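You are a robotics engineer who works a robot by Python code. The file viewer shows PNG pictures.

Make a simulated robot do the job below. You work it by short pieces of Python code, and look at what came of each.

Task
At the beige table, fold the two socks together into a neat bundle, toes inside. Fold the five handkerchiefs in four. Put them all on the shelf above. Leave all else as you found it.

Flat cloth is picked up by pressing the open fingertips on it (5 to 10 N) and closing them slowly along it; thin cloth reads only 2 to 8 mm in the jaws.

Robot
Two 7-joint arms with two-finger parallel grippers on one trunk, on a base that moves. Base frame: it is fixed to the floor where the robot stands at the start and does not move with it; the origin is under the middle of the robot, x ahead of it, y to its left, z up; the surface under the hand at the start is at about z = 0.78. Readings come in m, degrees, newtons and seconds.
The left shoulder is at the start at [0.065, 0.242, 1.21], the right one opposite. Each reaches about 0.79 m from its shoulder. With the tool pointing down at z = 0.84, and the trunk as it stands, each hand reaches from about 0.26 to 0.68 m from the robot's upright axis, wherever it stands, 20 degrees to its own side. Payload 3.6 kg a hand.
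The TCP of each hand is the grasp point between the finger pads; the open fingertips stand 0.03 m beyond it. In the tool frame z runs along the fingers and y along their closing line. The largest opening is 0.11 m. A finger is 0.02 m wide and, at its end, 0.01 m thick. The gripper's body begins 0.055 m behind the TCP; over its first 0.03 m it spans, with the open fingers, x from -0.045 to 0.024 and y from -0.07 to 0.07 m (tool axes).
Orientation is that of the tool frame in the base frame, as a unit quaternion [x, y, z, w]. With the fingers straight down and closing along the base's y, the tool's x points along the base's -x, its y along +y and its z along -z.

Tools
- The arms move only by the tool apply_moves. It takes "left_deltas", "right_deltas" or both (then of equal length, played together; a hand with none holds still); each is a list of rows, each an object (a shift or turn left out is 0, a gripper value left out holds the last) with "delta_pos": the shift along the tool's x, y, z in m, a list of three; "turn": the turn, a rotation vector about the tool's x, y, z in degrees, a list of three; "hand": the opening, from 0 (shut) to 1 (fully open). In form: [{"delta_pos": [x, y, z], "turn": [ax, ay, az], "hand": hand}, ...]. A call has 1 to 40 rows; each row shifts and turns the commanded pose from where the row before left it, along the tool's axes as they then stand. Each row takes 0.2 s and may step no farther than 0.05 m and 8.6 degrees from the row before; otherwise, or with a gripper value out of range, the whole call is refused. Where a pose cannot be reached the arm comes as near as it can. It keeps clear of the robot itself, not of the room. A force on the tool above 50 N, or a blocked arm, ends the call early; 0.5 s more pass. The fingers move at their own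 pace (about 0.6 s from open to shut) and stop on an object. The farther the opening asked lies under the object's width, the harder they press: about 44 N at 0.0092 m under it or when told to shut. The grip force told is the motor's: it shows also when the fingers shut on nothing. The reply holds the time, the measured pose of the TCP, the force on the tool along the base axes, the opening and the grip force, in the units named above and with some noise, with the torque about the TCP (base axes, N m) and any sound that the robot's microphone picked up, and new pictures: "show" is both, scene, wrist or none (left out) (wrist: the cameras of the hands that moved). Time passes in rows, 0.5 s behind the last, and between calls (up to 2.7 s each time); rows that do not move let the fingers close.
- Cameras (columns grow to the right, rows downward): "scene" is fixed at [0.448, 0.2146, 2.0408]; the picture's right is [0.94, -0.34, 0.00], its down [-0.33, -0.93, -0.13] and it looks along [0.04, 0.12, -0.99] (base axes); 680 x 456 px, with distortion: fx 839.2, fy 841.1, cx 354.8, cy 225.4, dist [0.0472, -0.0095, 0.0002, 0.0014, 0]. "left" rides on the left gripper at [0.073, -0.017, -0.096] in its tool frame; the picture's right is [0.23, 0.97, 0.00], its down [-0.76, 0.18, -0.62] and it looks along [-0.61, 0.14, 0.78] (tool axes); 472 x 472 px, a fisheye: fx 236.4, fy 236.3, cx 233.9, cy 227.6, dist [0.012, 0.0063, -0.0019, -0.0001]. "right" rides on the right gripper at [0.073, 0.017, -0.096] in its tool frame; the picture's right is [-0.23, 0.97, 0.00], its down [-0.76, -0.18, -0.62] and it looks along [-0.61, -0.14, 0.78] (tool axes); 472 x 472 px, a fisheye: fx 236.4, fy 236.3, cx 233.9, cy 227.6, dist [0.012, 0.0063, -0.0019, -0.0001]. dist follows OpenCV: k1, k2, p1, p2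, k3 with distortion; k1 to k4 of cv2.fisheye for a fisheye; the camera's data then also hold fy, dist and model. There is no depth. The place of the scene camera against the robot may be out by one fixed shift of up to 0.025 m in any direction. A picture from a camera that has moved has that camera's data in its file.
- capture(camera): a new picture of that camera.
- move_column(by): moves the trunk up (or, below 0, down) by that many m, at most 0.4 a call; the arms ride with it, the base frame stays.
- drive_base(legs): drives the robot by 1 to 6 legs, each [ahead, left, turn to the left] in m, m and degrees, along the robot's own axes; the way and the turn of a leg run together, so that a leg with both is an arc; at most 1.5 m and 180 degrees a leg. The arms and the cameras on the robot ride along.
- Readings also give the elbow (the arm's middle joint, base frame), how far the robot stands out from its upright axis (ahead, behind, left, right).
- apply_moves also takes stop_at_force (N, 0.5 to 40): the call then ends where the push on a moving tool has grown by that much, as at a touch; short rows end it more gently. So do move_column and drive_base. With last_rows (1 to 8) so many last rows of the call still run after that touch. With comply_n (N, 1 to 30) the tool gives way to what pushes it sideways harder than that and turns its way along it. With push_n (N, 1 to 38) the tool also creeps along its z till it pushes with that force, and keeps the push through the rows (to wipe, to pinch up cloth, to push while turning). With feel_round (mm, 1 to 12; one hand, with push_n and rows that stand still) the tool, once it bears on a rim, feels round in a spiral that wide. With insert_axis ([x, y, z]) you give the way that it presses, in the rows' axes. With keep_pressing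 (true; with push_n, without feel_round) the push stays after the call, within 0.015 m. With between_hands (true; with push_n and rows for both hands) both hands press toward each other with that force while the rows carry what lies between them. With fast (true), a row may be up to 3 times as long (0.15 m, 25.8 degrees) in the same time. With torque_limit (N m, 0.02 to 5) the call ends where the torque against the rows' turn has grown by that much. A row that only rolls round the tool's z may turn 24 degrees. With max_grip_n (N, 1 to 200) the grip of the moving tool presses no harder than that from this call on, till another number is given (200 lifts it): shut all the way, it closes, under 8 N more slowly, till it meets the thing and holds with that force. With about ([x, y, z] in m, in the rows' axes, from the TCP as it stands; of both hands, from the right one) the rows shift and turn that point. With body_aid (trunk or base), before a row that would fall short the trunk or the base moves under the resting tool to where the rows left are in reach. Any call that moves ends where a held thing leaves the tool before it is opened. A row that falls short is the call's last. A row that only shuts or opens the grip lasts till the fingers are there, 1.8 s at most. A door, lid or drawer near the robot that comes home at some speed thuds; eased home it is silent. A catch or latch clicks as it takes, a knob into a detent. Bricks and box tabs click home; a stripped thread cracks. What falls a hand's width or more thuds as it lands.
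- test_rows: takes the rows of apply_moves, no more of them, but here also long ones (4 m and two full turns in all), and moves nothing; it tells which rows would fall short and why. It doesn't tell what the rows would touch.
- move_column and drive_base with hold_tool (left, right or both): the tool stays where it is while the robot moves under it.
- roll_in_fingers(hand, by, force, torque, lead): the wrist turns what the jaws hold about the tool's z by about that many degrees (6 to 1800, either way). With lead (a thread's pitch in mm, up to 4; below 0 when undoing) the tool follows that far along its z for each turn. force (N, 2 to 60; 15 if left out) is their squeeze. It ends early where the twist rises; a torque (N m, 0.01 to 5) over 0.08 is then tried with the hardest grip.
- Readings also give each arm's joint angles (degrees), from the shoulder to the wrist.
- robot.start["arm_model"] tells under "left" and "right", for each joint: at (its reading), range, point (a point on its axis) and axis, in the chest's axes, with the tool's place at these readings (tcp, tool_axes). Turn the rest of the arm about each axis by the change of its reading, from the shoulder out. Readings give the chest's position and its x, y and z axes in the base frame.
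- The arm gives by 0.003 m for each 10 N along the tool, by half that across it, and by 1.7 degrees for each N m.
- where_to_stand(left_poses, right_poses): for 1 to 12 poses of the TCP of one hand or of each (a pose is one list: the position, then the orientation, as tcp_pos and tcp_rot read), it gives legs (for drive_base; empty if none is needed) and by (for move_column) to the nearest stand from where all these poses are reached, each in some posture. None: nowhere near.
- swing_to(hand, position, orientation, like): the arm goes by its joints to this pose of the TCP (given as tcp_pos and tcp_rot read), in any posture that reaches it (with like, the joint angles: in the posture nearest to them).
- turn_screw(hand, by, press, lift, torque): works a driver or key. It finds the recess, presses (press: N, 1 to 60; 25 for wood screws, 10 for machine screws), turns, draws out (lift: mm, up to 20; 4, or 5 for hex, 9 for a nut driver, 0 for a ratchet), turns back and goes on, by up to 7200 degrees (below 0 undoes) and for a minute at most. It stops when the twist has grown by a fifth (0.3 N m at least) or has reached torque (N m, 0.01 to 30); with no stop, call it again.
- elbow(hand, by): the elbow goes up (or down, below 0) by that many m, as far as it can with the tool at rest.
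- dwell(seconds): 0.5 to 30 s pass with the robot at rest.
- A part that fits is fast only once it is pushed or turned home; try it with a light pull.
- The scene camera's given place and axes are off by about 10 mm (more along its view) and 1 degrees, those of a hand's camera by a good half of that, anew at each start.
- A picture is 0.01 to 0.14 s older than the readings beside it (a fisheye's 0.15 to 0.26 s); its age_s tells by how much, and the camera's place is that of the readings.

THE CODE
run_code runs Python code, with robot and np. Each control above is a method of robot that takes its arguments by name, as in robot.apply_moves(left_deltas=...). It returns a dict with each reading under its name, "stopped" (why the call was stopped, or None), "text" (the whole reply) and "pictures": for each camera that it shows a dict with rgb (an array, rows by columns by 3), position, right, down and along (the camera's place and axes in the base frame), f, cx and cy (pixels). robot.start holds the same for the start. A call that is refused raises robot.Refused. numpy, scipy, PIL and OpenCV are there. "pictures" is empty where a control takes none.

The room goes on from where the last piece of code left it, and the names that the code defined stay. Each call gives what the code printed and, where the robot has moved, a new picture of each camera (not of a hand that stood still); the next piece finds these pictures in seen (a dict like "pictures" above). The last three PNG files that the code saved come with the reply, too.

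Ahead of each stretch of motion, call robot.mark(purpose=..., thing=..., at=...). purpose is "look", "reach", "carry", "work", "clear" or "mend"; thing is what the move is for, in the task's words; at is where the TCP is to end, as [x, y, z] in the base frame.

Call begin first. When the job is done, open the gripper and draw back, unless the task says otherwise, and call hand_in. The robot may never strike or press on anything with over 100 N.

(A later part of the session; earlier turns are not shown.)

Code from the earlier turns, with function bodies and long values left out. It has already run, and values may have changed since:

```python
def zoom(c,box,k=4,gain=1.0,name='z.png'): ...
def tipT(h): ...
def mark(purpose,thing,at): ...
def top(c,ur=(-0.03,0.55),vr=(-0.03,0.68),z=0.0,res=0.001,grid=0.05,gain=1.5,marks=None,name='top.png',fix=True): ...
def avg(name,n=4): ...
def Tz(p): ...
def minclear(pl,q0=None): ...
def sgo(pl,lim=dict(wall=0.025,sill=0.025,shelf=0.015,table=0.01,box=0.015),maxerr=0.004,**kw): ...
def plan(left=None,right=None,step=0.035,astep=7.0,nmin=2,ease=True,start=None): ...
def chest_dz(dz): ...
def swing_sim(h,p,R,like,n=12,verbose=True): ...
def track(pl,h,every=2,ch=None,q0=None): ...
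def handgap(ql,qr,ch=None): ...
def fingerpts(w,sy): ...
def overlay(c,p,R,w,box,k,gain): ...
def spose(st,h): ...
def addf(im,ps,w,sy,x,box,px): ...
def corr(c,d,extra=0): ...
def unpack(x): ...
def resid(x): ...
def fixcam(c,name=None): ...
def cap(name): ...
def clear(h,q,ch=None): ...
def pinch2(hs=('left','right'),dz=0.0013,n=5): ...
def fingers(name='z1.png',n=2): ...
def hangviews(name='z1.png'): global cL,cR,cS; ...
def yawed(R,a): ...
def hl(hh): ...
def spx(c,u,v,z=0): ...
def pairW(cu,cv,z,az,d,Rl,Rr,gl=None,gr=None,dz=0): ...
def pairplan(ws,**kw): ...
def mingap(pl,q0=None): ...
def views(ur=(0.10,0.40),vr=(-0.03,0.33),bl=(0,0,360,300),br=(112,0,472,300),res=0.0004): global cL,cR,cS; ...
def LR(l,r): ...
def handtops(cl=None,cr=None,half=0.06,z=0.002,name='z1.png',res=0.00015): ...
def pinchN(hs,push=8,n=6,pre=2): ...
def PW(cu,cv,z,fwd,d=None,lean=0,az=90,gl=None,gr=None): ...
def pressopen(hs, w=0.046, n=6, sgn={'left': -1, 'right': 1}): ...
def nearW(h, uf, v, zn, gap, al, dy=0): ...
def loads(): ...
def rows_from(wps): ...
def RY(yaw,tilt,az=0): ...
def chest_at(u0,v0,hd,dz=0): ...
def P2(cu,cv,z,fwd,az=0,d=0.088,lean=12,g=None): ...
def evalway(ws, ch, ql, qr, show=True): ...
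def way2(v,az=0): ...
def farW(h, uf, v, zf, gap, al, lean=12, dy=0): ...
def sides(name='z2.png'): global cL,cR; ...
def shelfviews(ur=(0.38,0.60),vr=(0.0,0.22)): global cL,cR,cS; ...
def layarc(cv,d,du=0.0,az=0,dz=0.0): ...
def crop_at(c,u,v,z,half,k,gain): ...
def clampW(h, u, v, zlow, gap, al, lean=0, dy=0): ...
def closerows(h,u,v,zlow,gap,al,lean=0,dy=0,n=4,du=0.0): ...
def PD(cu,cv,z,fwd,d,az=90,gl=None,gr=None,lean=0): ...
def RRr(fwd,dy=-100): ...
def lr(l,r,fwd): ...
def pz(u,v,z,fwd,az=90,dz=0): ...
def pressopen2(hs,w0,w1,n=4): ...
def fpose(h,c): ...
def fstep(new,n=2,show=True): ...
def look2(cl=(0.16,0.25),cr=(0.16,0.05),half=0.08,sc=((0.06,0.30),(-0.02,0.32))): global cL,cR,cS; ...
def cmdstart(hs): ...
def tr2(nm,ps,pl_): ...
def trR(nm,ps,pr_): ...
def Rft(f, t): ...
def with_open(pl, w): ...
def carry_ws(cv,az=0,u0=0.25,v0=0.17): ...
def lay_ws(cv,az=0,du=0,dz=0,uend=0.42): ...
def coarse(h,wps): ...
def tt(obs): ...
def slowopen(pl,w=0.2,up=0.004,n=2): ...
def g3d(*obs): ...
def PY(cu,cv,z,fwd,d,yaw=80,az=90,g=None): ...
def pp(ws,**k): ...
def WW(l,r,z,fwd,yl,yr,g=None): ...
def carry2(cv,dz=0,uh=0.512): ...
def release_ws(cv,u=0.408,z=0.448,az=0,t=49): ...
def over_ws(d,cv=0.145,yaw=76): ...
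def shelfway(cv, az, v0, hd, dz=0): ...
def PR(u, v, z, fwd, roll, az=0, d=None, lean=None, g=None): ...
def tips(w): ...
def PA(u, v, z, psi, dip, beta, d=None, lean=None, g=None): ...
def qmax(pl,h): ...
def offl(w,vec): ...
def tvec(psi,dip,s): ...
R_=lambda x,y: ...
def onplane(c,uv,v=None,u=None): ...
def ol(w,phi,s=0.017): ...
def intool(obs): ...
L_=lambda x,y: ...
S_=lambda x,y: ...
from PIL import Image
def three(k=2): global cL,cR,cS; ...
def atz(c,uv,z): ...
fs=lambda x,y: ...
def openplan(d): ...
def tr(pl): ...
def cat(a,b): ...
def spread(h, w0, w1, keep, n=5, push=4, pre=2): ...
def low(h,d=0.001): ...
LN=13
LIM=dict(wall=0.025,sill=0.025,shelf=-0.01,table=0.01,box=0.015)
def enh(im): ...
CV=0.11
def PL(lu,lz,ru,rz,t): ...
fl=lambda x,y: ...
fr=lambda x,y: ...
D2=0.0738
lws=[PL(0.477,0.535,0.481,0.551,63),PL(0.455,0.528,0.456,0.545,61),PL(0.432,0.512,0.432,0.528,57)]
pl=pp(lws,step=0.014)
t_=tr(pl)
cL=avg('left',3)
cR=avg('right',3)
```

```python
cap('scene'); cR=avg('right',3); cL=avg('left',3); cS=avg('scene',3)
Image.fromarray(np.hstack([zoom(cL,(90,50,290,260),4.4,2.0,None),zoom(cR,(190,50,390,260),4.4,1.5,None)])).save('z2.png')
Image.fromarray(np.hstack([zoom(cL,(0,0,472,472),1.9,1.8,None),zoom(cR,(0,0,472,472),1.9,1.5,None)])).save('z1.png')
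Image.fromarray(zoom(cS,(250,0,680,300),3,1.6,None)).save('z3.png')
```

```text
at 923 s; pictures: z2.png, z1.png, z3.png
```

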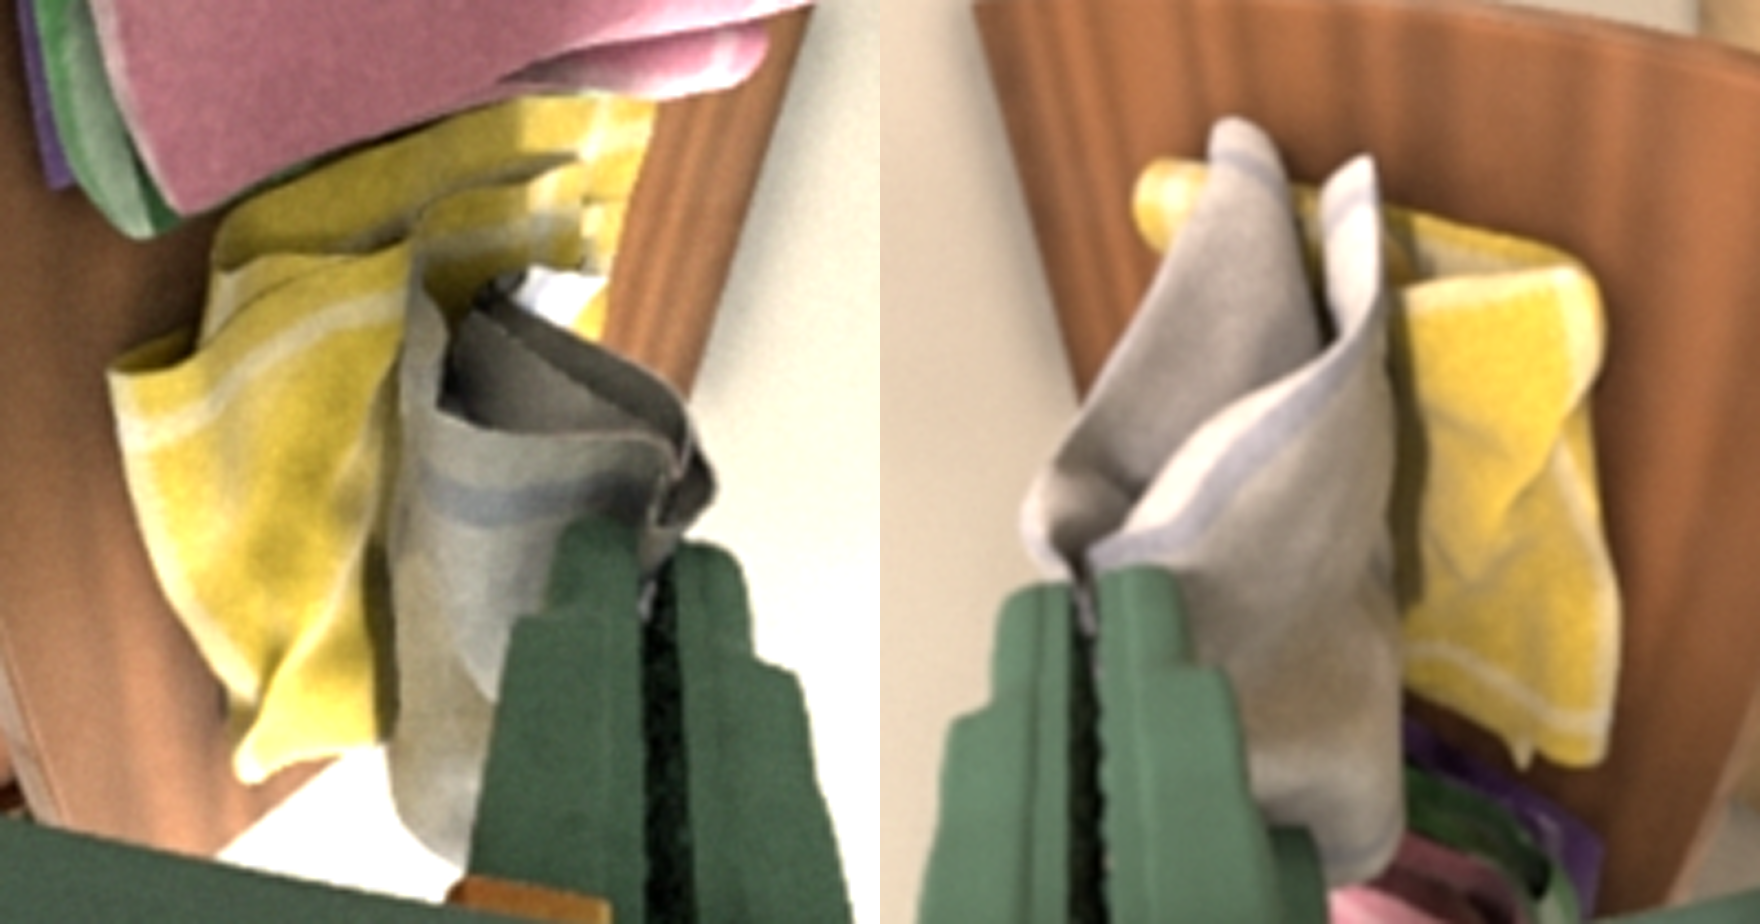

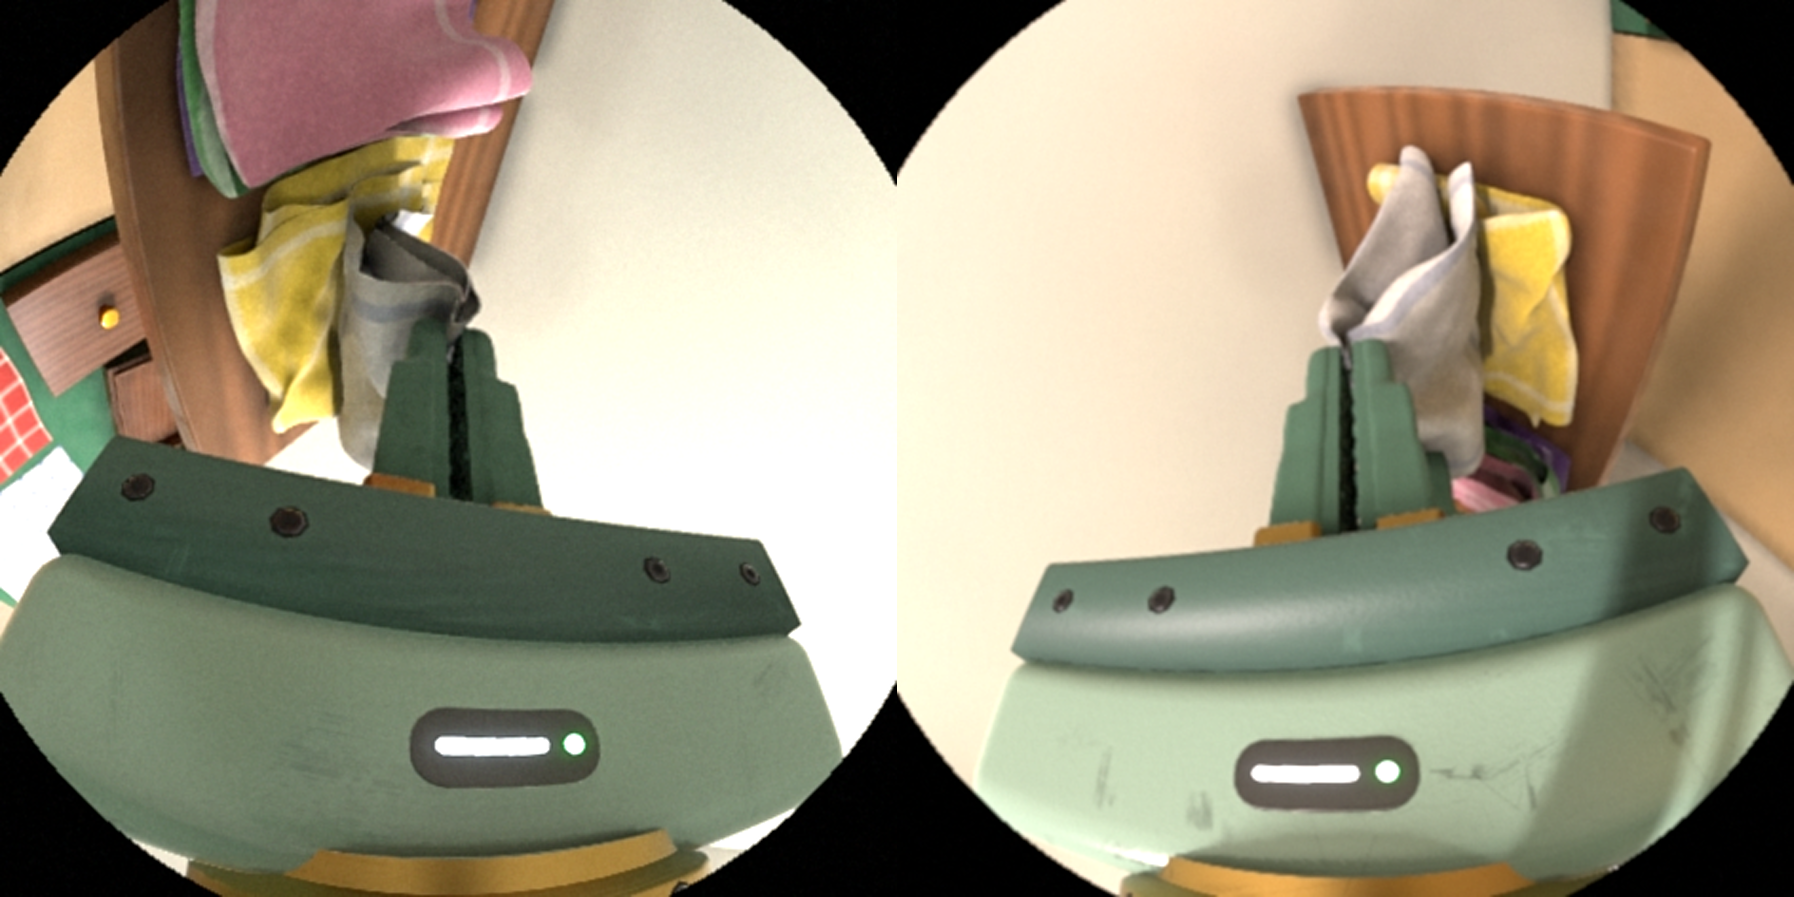

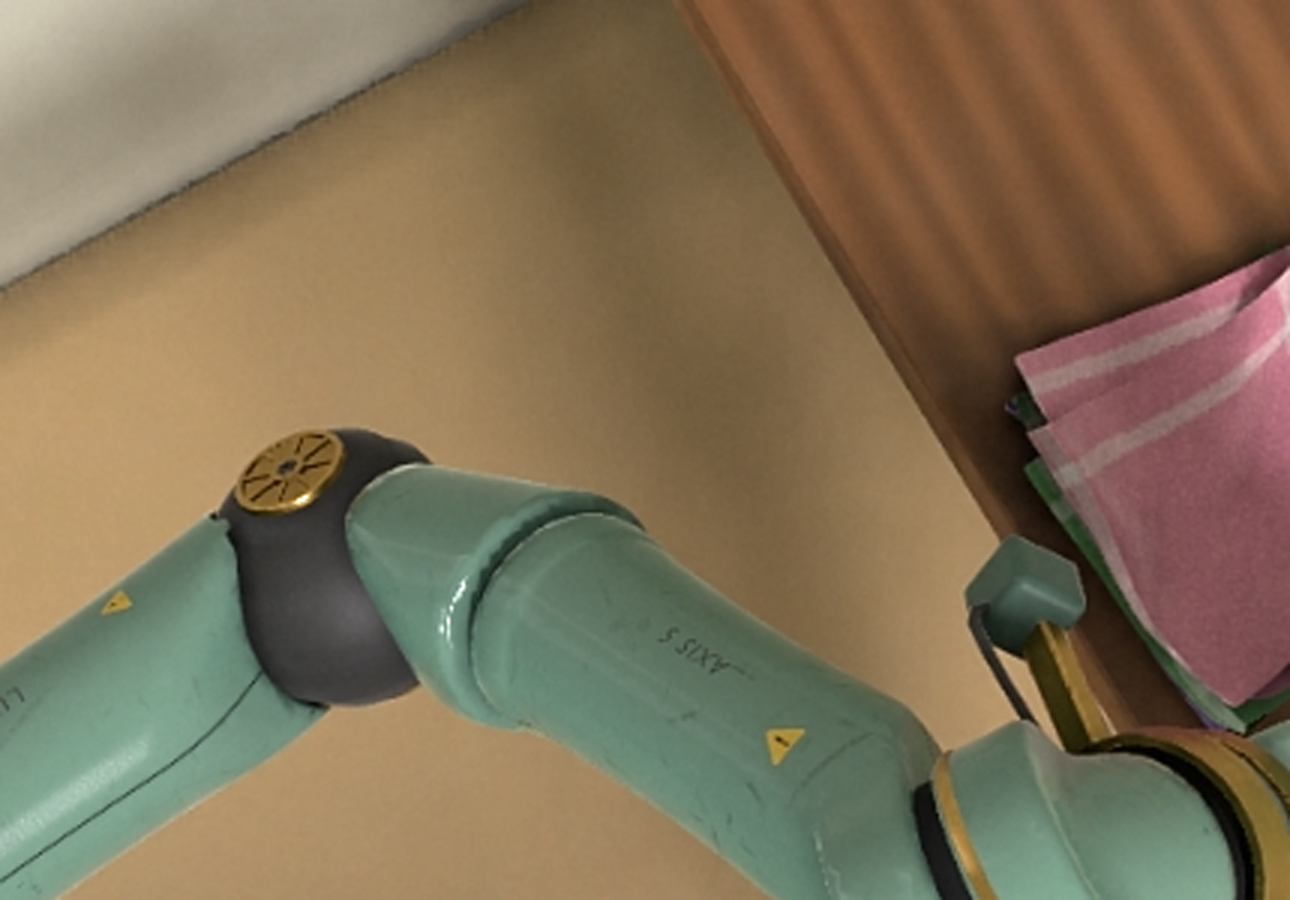

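```python
for nm,p in dict(outer=(412,240),inner=(490,285),inner2=(520,272),far=(605,283),kink=(440,405),bulge=(715,490),bot=(385,600),bot2=(395,800)).items():
    print(nm,[atz(cL,fl(*p),z).tolist() for z in (0.438,0.45)],[onplane(cL,fl(*p),v=v).tolist() for v in (0.17,0.15)])
for nm,p in dict(neart=(1368,155),fart=(1230,118),bulge=(1022,510),kink=(1330,350),bot=(1395,500),bot2=(1395,850)).items():
    print(nm,[atz(cR,fr(*p),z).tolist() for z in (0.44,0.455)],[onplane(cR,fr(*p),v=v).tolist() for v in (0.04,0.055)])
print(Tz(cL['position']),Tz(cR['position']))
top(cS,(0.34,0.60),(0.0,0.36),z=0.44,res=0.0004,grid=0.02,gain=1.5,fix=False)
```

```text
outer [[0.458, 0.166, 0.438], [0.445, 0.173, 0.45]] [[0.451, 0.17, 0.445], [0.484, 0.15, 0.413]]
inner [[0.481, 0.15, 0.438], [0.466, 0.159, 0.45]] [[0.449, 0.17, 0.464], [0.481, 0.15, 0.438]]
inner2 [[0.49, 0.151, 0.438], [0.474, 0.16, 0.45]] [[0.457, 0.17, 0.463], [0.491, 0.15, 0.437]]
far [[0.522, 0.14, 0.438], [0.503, 0.15, 0.45]] [[0.466, 0.17, 0.474], [0.503, 0.15, 0.45]]
kink [[0.471, 0.125, 0.438], [0.457, 0.137, 0.45]] [[0.417, 0.17, 0.484], [0.441, 0.15, 0.464]]
bulge [[0.624, 0.031, 0.438], [0.595, 0.052, 0.45]] [[0.431, 0.17, 0.518], [0.459, 0.15, 0.506]]
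bot [[0.459, 0.078, 0.438], [0.446, 0.094, 0.45]] [[0.387, 0.17, 0.506], [0.403, 0.15, 0.491]]
bot2 [[0.467, -0.008, 0.438], [0.454, 0.017, 0.45]] [[0.37, 0.17, 0.524], [0.381, 0.15, 0.515]]
neart [[0.458, 0.036, 0.44], [0.445, 0.03, 0.455]] [[0.465, 0.04, 0.432], [0.495, 0.055, 0.399]]
fart [[0.493, 0.035, 0.44], [0.476, 0.028, 0.455]] [[0.507, 0.04, 0.428], [0.547, 0.055, 0.394]]
bulge [[0.648, 0.21, 0.44], [0.613, 0.184, 0.455]] [[0.422, 0.04, 0.539], [0.442, 0.055, 0.53]]
kink [[0.472, 0.082, 0.44], [0.457, 0.07, 0.455]] [[0.419, 0.04, 0.493], [0.438, 0.055, 0.474]]
bot [[0.456, 0.113, 0.44], [0.443, 0.098, 0.455]] [[0.392, 0.04, 0.512], [0.405, 0.055, 0.497]]
bot2 [[0.453, 0.244, 0.44], [0.44, 0.214, 0.455]] [[0.364, 0.04, 0.544], [0.37, 0.055, 0.536]]
[0.33137102 0.24182464 0.5592331 ] [ 0.33483267 -0.0256192   0.57696413]
at 923 s; pictures: top.png
```

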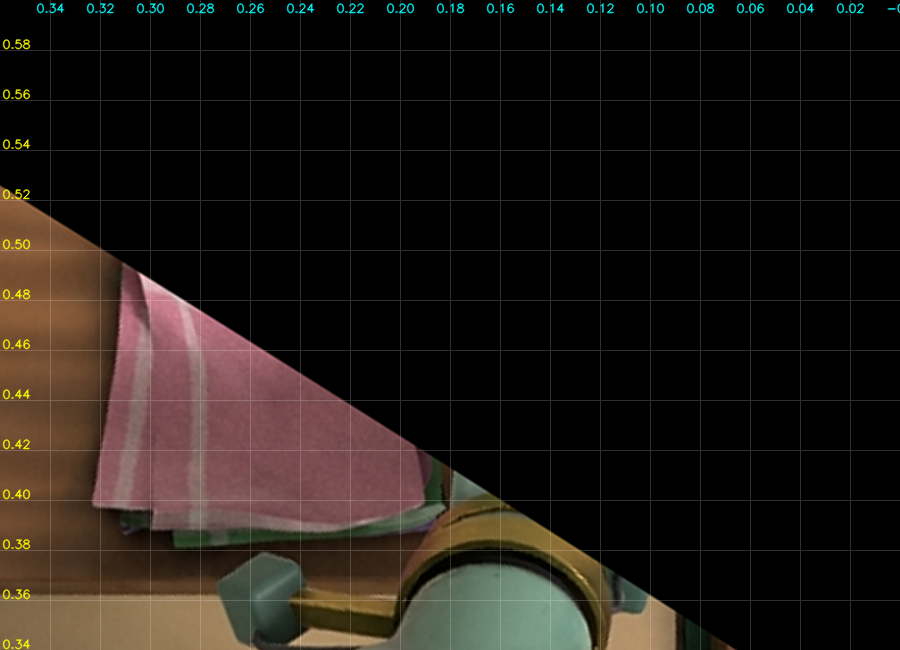

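```python
ws=[PL(0.448,0.545,0.448,0.562,61),PL(0.485,0.580,0.485,0.594,66),PL(0.528,0.582,0.528,0.596,69),PL(0.543,0.562,0.543,0.577,69)]
pl=pp(ws,step=0.018)
print(tr(pl)[:300]); print(minclear(pl)); print(mingap(pl) if 'mingap' in globals() else '')
```

```text
every row is in reach
({'wall': (0.203, 'upper', 'left'), 'sill': (0.213, 'upper', 'left'), 'shelf': (0.076, 'body', 'left'), 'box': (0.379, 'upper', 'right'), 'table': (0.343, 'upper', 'left')}, np.float64(8.039723937972964e-05))
(0.026, 'body', 'body')
at 923 s; pictures: scene
```

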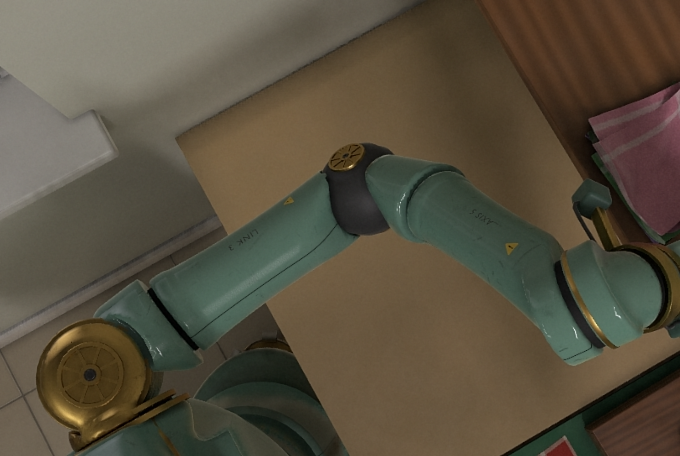

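```python
mark('mend','white handkerchief',pl['left']['p'][-1])
r=sgo(pl,lim=LIM)
def chk():
    global cL,cR
    cap('scene'); cR=avg('right',3); cL=avg('left',3)
    Image.fromarray(np.hstack([zoom(cL,(90,50,290,260),4.4,2.0,None),zoom(cR,(190,50,390,260),4.4,1.5,None)])).save('z2.png')
chk()
Image.fromarray(np.hstack([zoom(cL,(0,0,472,472),1.9,1.8,None),zoom(cR,(0,0,472,472),1.9,1.5,None)])).save('z1.png')
```

```text
| left joints allow a turn about the tool's z of: [150.0, -230.0]
  | right joints allow a turn about the tool's z of: [230.0, -140.0]
  | stops so far: 1
left tip [0.5431 0.1479 0.5626] w 0.0027 F [-0.1, -1.5, 0.2] elbowT [0.175 0.345 1.236] q [101, 4, -43, 61, 54, -83, -34]
right tip [0.5426 0.0725 0.5768] w 0.0023 F [-0.2, 1.6, -0.2] elbowT [ 0.169 -0.144  1.273] q [108, 5, -55, 56, 62, -78, -31]
at 926 s; pictures: scene, right, left, z2.png, z1.png
```

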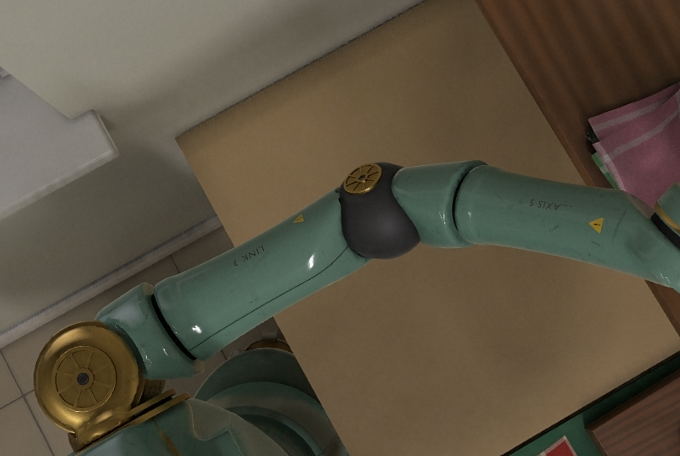

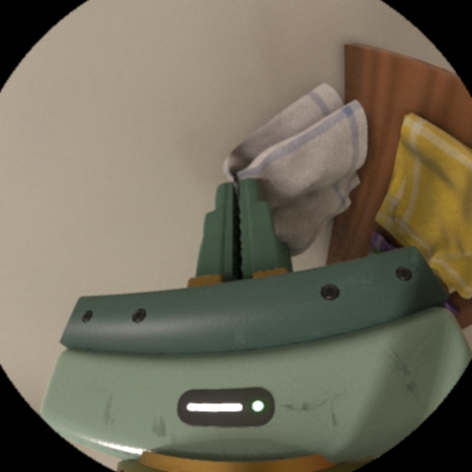

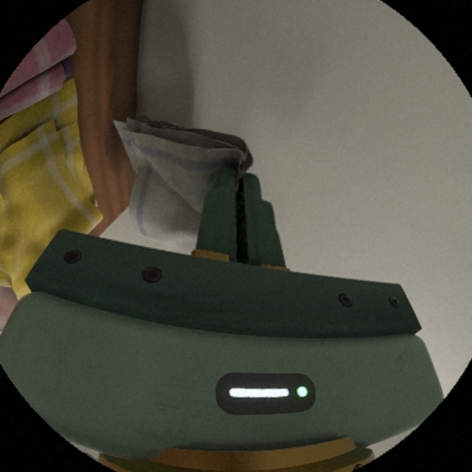

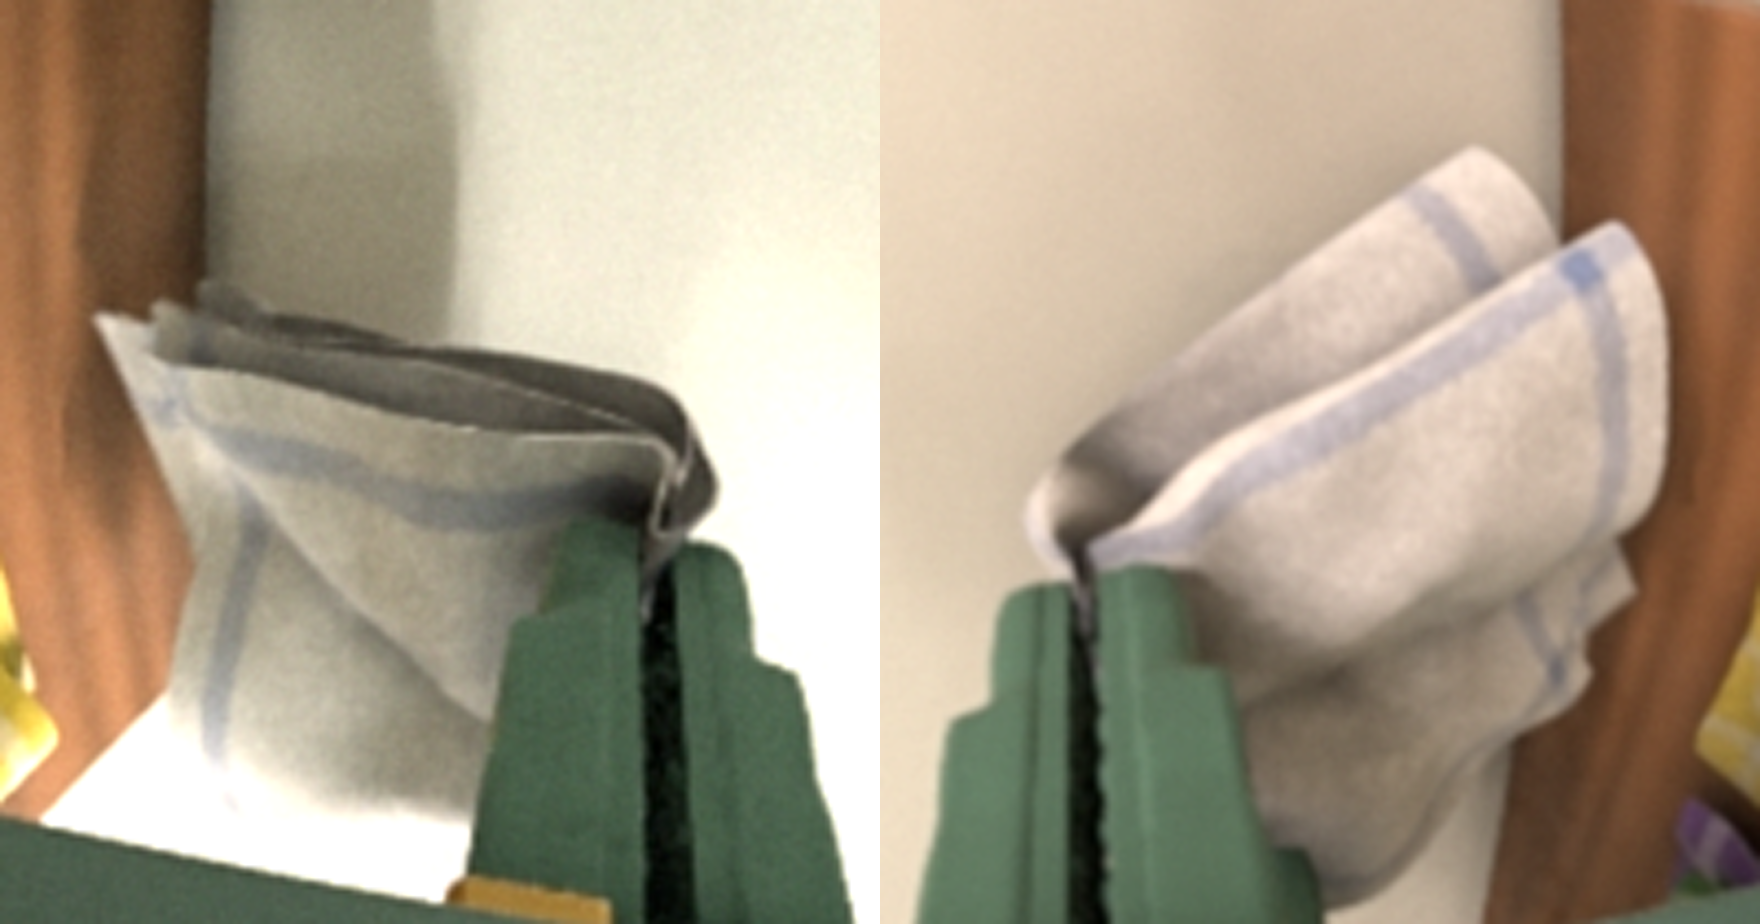

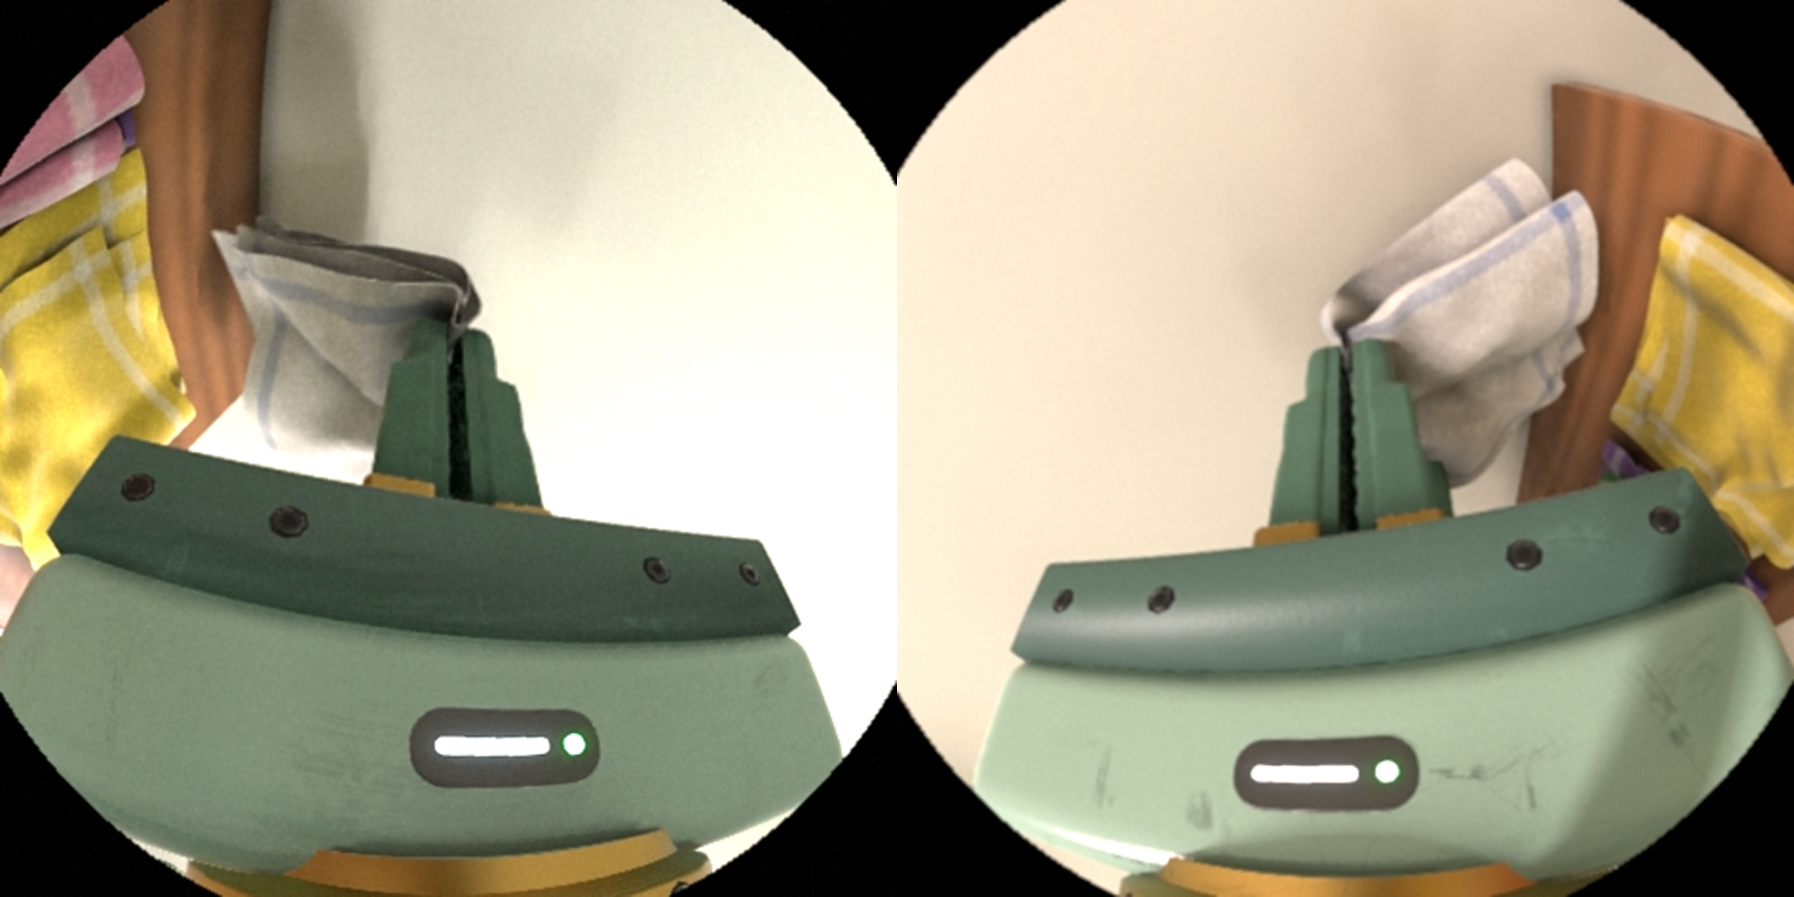

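```python
for a in [(95,315),(155,305),(200,290)]:
    for b in [(1635,590),(1590,675),(1620,540)]:
        print(a,b,tt([(cL,fl(*a)),(cR,fr(*b))]))
for nm,p in dict(neart=(1622,222),fart=(1475,147)).items():
    print(nm,[onplane(cR,fr(*p),v=v).tolist() for v in (0.03,0.04,0.055)])
Image.fromarray(np.hstack([zoom(cL,(100,105,190,195),9,2.4,None),zoom(cR,(290,140,380,230),9,1.6,None)])).save('z1.png')
```

```text
(95, 315) (1635, 590) (array([0.5576, 0.1456, 0.4403]), array([0.0003, 0.0003]))
(95, 315) (1590, 675) (array([0.5469, 0.1562, 0.4589]), array([0.0035, 0.0035]))
(95, 315) (1620, 540) (array([0.567 , 0.1401, 0.4334]), array([0.0024, 0.0024]))
(155, 305) (1635, 590) (array([0.5617, 0.1457, 0.4446]), array([0.0062, 0.0062]))
(155, 305) (1590, 675) (array([0.5509, 0.1564, 0.4624]), array([0.0018, 0.0018]))
(155, 305) (1620, 540) (array([0.5716, 0.1403, 0.4377]), array([0.0039, 0.0039]))
(200, 290) (1635, 590) (array([0.5653, 0.1471, 0.4473]), array([0.0108, 0.0108]))
(200, 290) (1590, 675) (array([0.5543, 0.1577, 0.4645]), array([0.0058, 0.0058]))
(200, 290) (1620, 540) (array([0.5755, 0.1417, 0.4403]), array([0.0087, 0.0087]))
neart [[0.531, 0.03, 0.493], [0.547, 0.04, 0.474], [0.571, 0.055, 0.445]]
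fart [[0.566, 0.03, 0.488], [0.589, 0.04, 0.468], [0.622, 0.055, 0.438]]
at 926 s; pictures: z1.png
```

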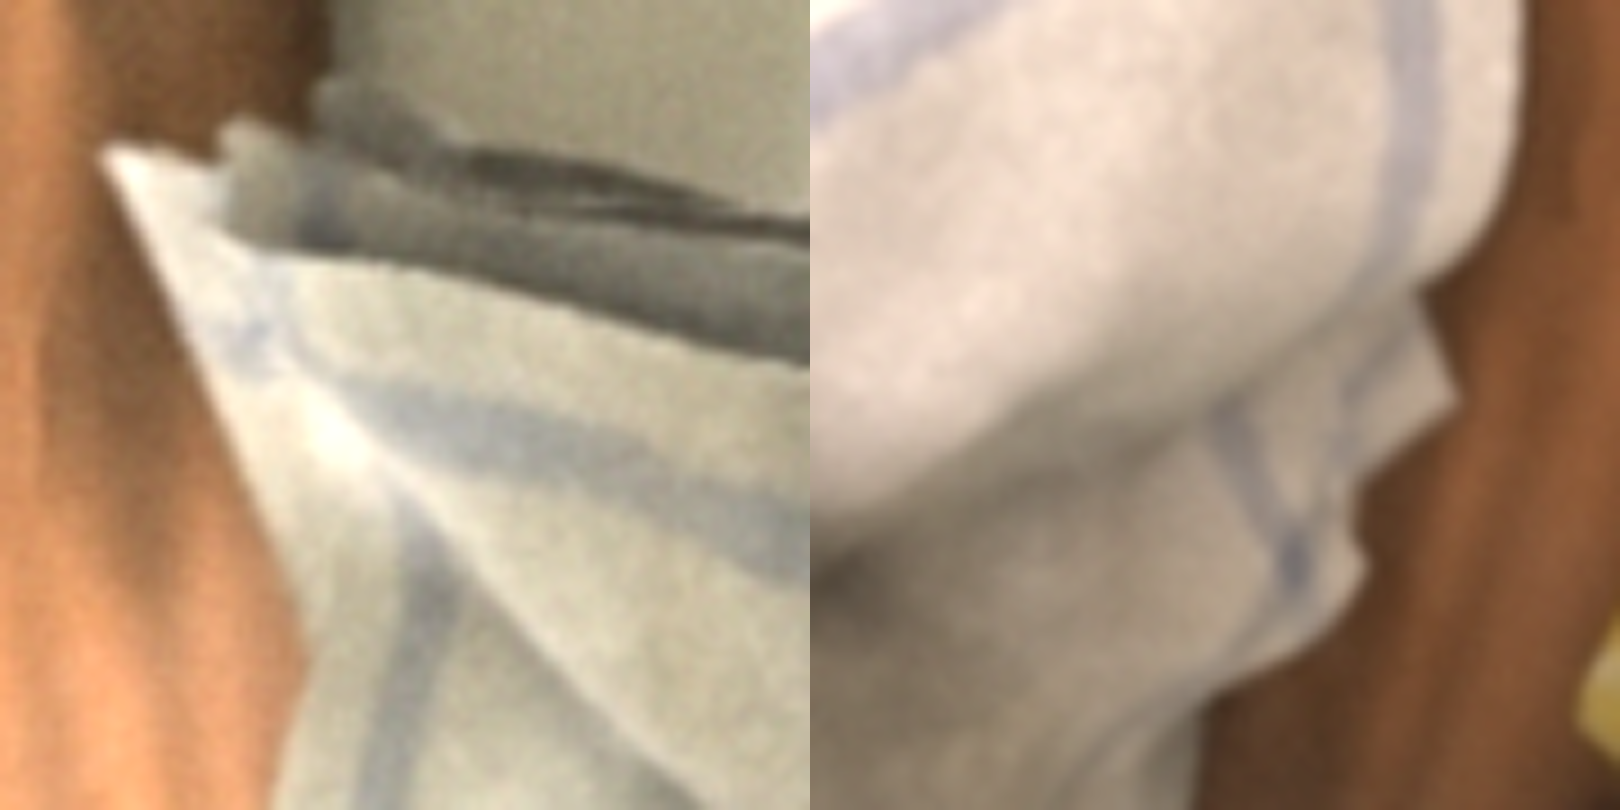

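```python
ws=[PL(0.524,0.552,0.524,0.566,68),PL(0.510,0.538,0.510,0.551,66),PL(0.488,0.526,0.488,0.540,63)]
pl=pp(ws,step=0.012)
print(tr(pl)[:100])
mark('carry','white handkerchief',pl['left']['p'][-1])
r=sgo(pl,lim=LIM)
chk()
```

```text
every row is in reach
  | left joints allow a turn about the tool's z of: [160.0, -220.0]
  | right joints allow a turn about the tool's z of: [220.0, -160.0]
  | stops so far: 1
left tip [0.4879 0.1464 0.5261] w 0.0027 F [-0.4, -0.4, 0.6] elbowT [0.177 0.366 1.203] q [95, 8, -41, 79, 63, -102, -21]
right tip [0.4883 0.0728 0.5404] w 0.0023 F [0.2, 1.1, -0.5] elbowT [ 0.171 -0.176  1.247] q [104, 11, -55, 76, 69, -94, -16]
at 929 s; pictures: scene, right, left, z2.png
```

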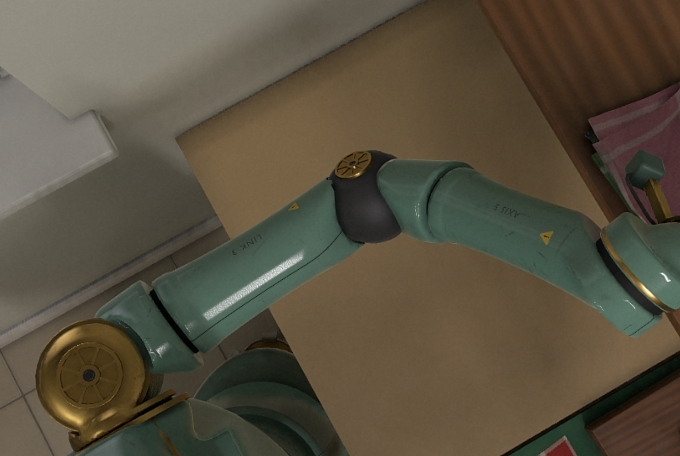

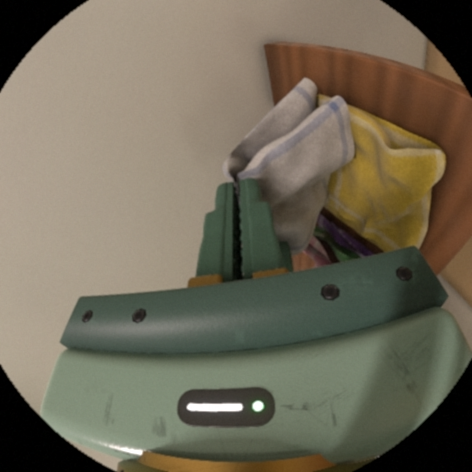

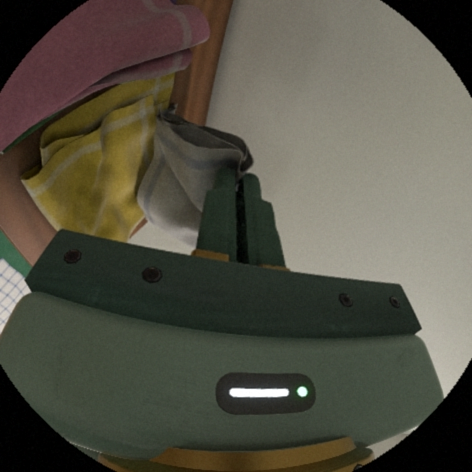

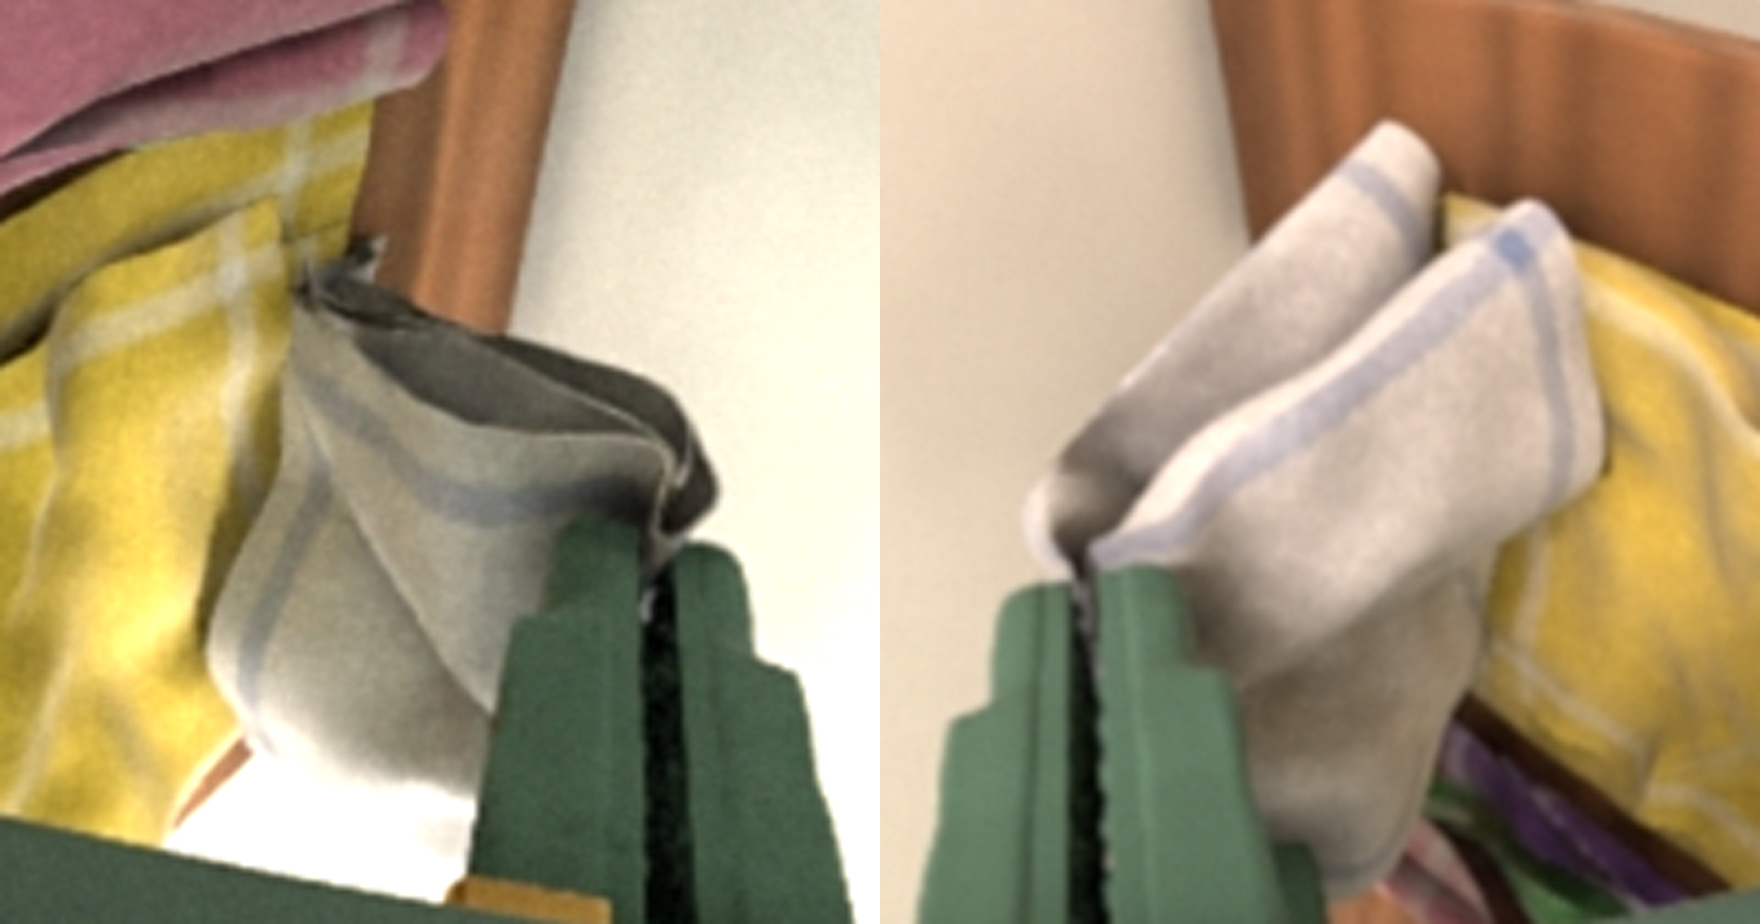

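```python
for nm,p in dict(outer=(298,290),mid=(308,255),far=(382,240),edge=(208,650),edge2=(280,470)).items():
    print(nm,[atz(cL,fl(*p),z).tolist() for z in (0.435,0.445,0.455)])
for nm,p in dict(neart=(1535,202),fart=(1390,122),edge=(1605,460),edge2=(1490,560)).items():
    print(nm,[atz(cR,fr(*p),z).tolist() for z in (0.44,0.45,0.46)])
print(tt([(cL,fl(208,650)),(cR,fr(1605,460))]))
Image.fromarray(np.hstack([zoom(cL,(125,85,215,175),9,3.0,None),zoom(cR,(275,65,365,155),9,1.6,None)])).save('z1.png')
```

```text
outer [[0.514, 0.15, 0.435], [0.503, 0.157, 0.445], [0.493, 0.164, 0.455]]
mid [[0.516, 0.156, 0.435], [0.505, 0.163, 0.445], [0.495, 0.17, 0.455]]
far [[0.537, 0.153, 0.435], [0.525, 0.16, 0.445], [0.513, 0.167, 0.455]]
edge [[0.486, 0.074, 0.435], [0.478, 0.087, 0.445], [0.47, 0.1, 0.455]]
edge2 [[0.51, 0.11, 0.435], [0.5, 0.12, 0.445], [0.49, 0.13, 0.455]]
neart [[0.499, 0.042, 0.44], [0.491, 0.037, 0.45], [0.482, 0.032, 0.46]]
fart [[0.534, 0.035, 0.44], [0.523, 0.03, 0.45], [0.512, 0.026, 0.46]]
edge [[0.48, 0.085, 0.44], [0.473, 0.077, 0.45], [0.466, 0.069, 0.46]]
edge2 [[0.506, 0.127, 0.44], [0.498, 0.116, 0.45], [0.489, 0.105, 0.46]]
(array([0.4791, 0.0841, 0.4422]), array([0.0009, 0.0009]))
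at 929 s; pictures: z1.png
```

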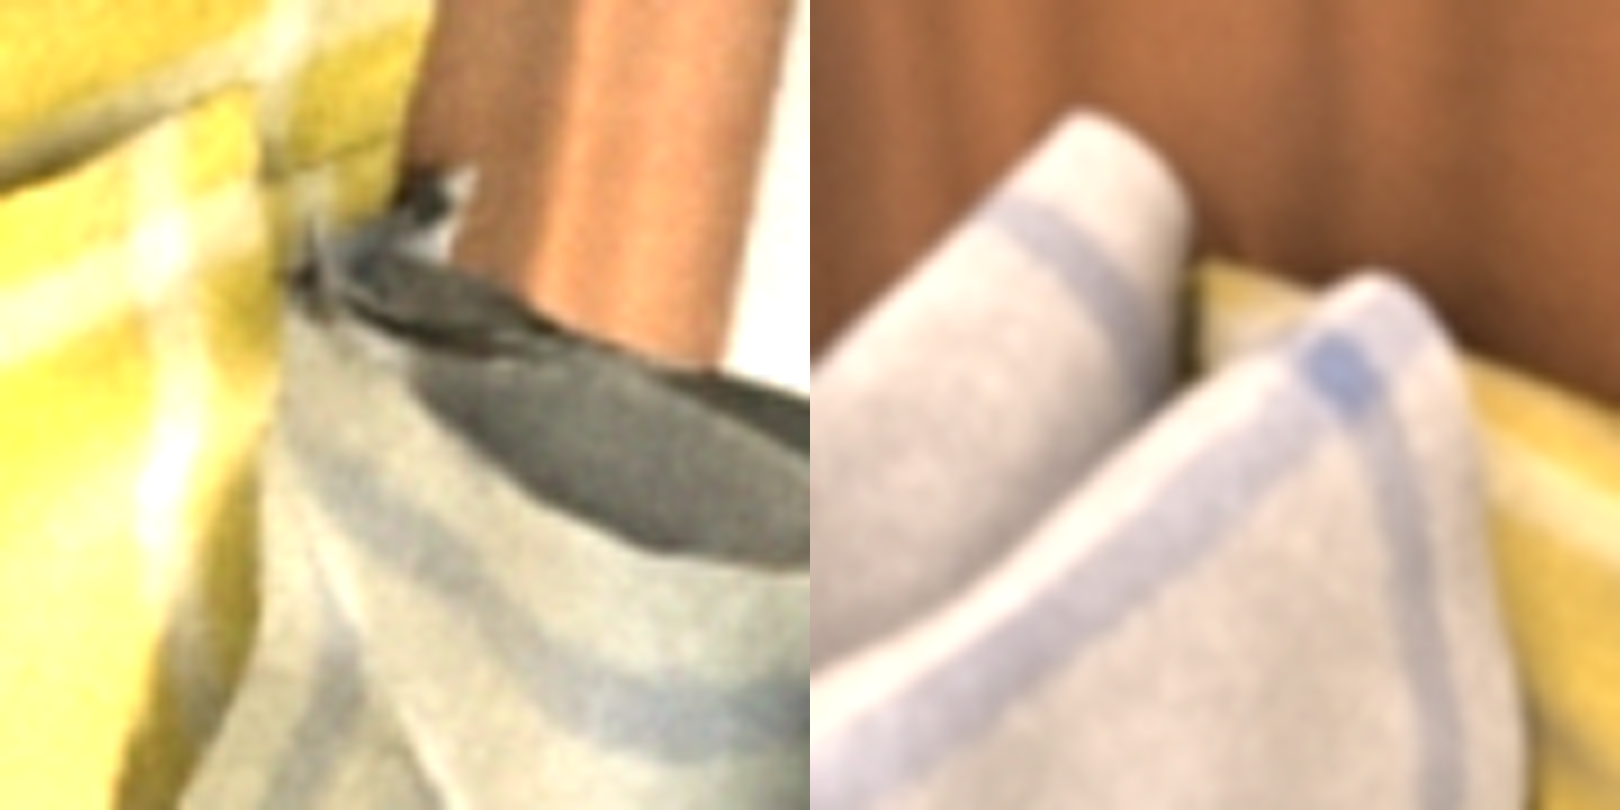

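```python
ws=[PL(0.474,0.519,0.474,0.531,62),PL(0.455,0.512,0.453,0.523,60),PL(0.436,0.502,0.433,0.513,57)]
pl=pp(ws,step=0.012)
print(tr(pl)[:100])
mark('carry','white handkerchief',pl['left']['p'][-1])
r=sgo(pl,lim=LIM)
chk()
```

```text
every row is in reach
  | left joints allow a turn about the tool's z of: [170.0, -200.0]
  | right joints allow a turn about the tool's z of: [200.0, -170.0]
  | stops so far: 1
left tip [0.4356 0.1465 0.502 ] w 0.0027 F [0.0, -0.6, 0.0] elbowT [0.175 0.378 1.188] q [92, 10, -41, 91, 75, -118, -7]
right tip [0.4331 0.0727 0.5133] w 0.0023 F [0.1, 0.8, 0.0] elbowT [ 0.169 -0.198  1.244] q [103, 15, -56, 88, 82, -107, -2]
at 931 s; pictures: scene, right, left, z2.png
```

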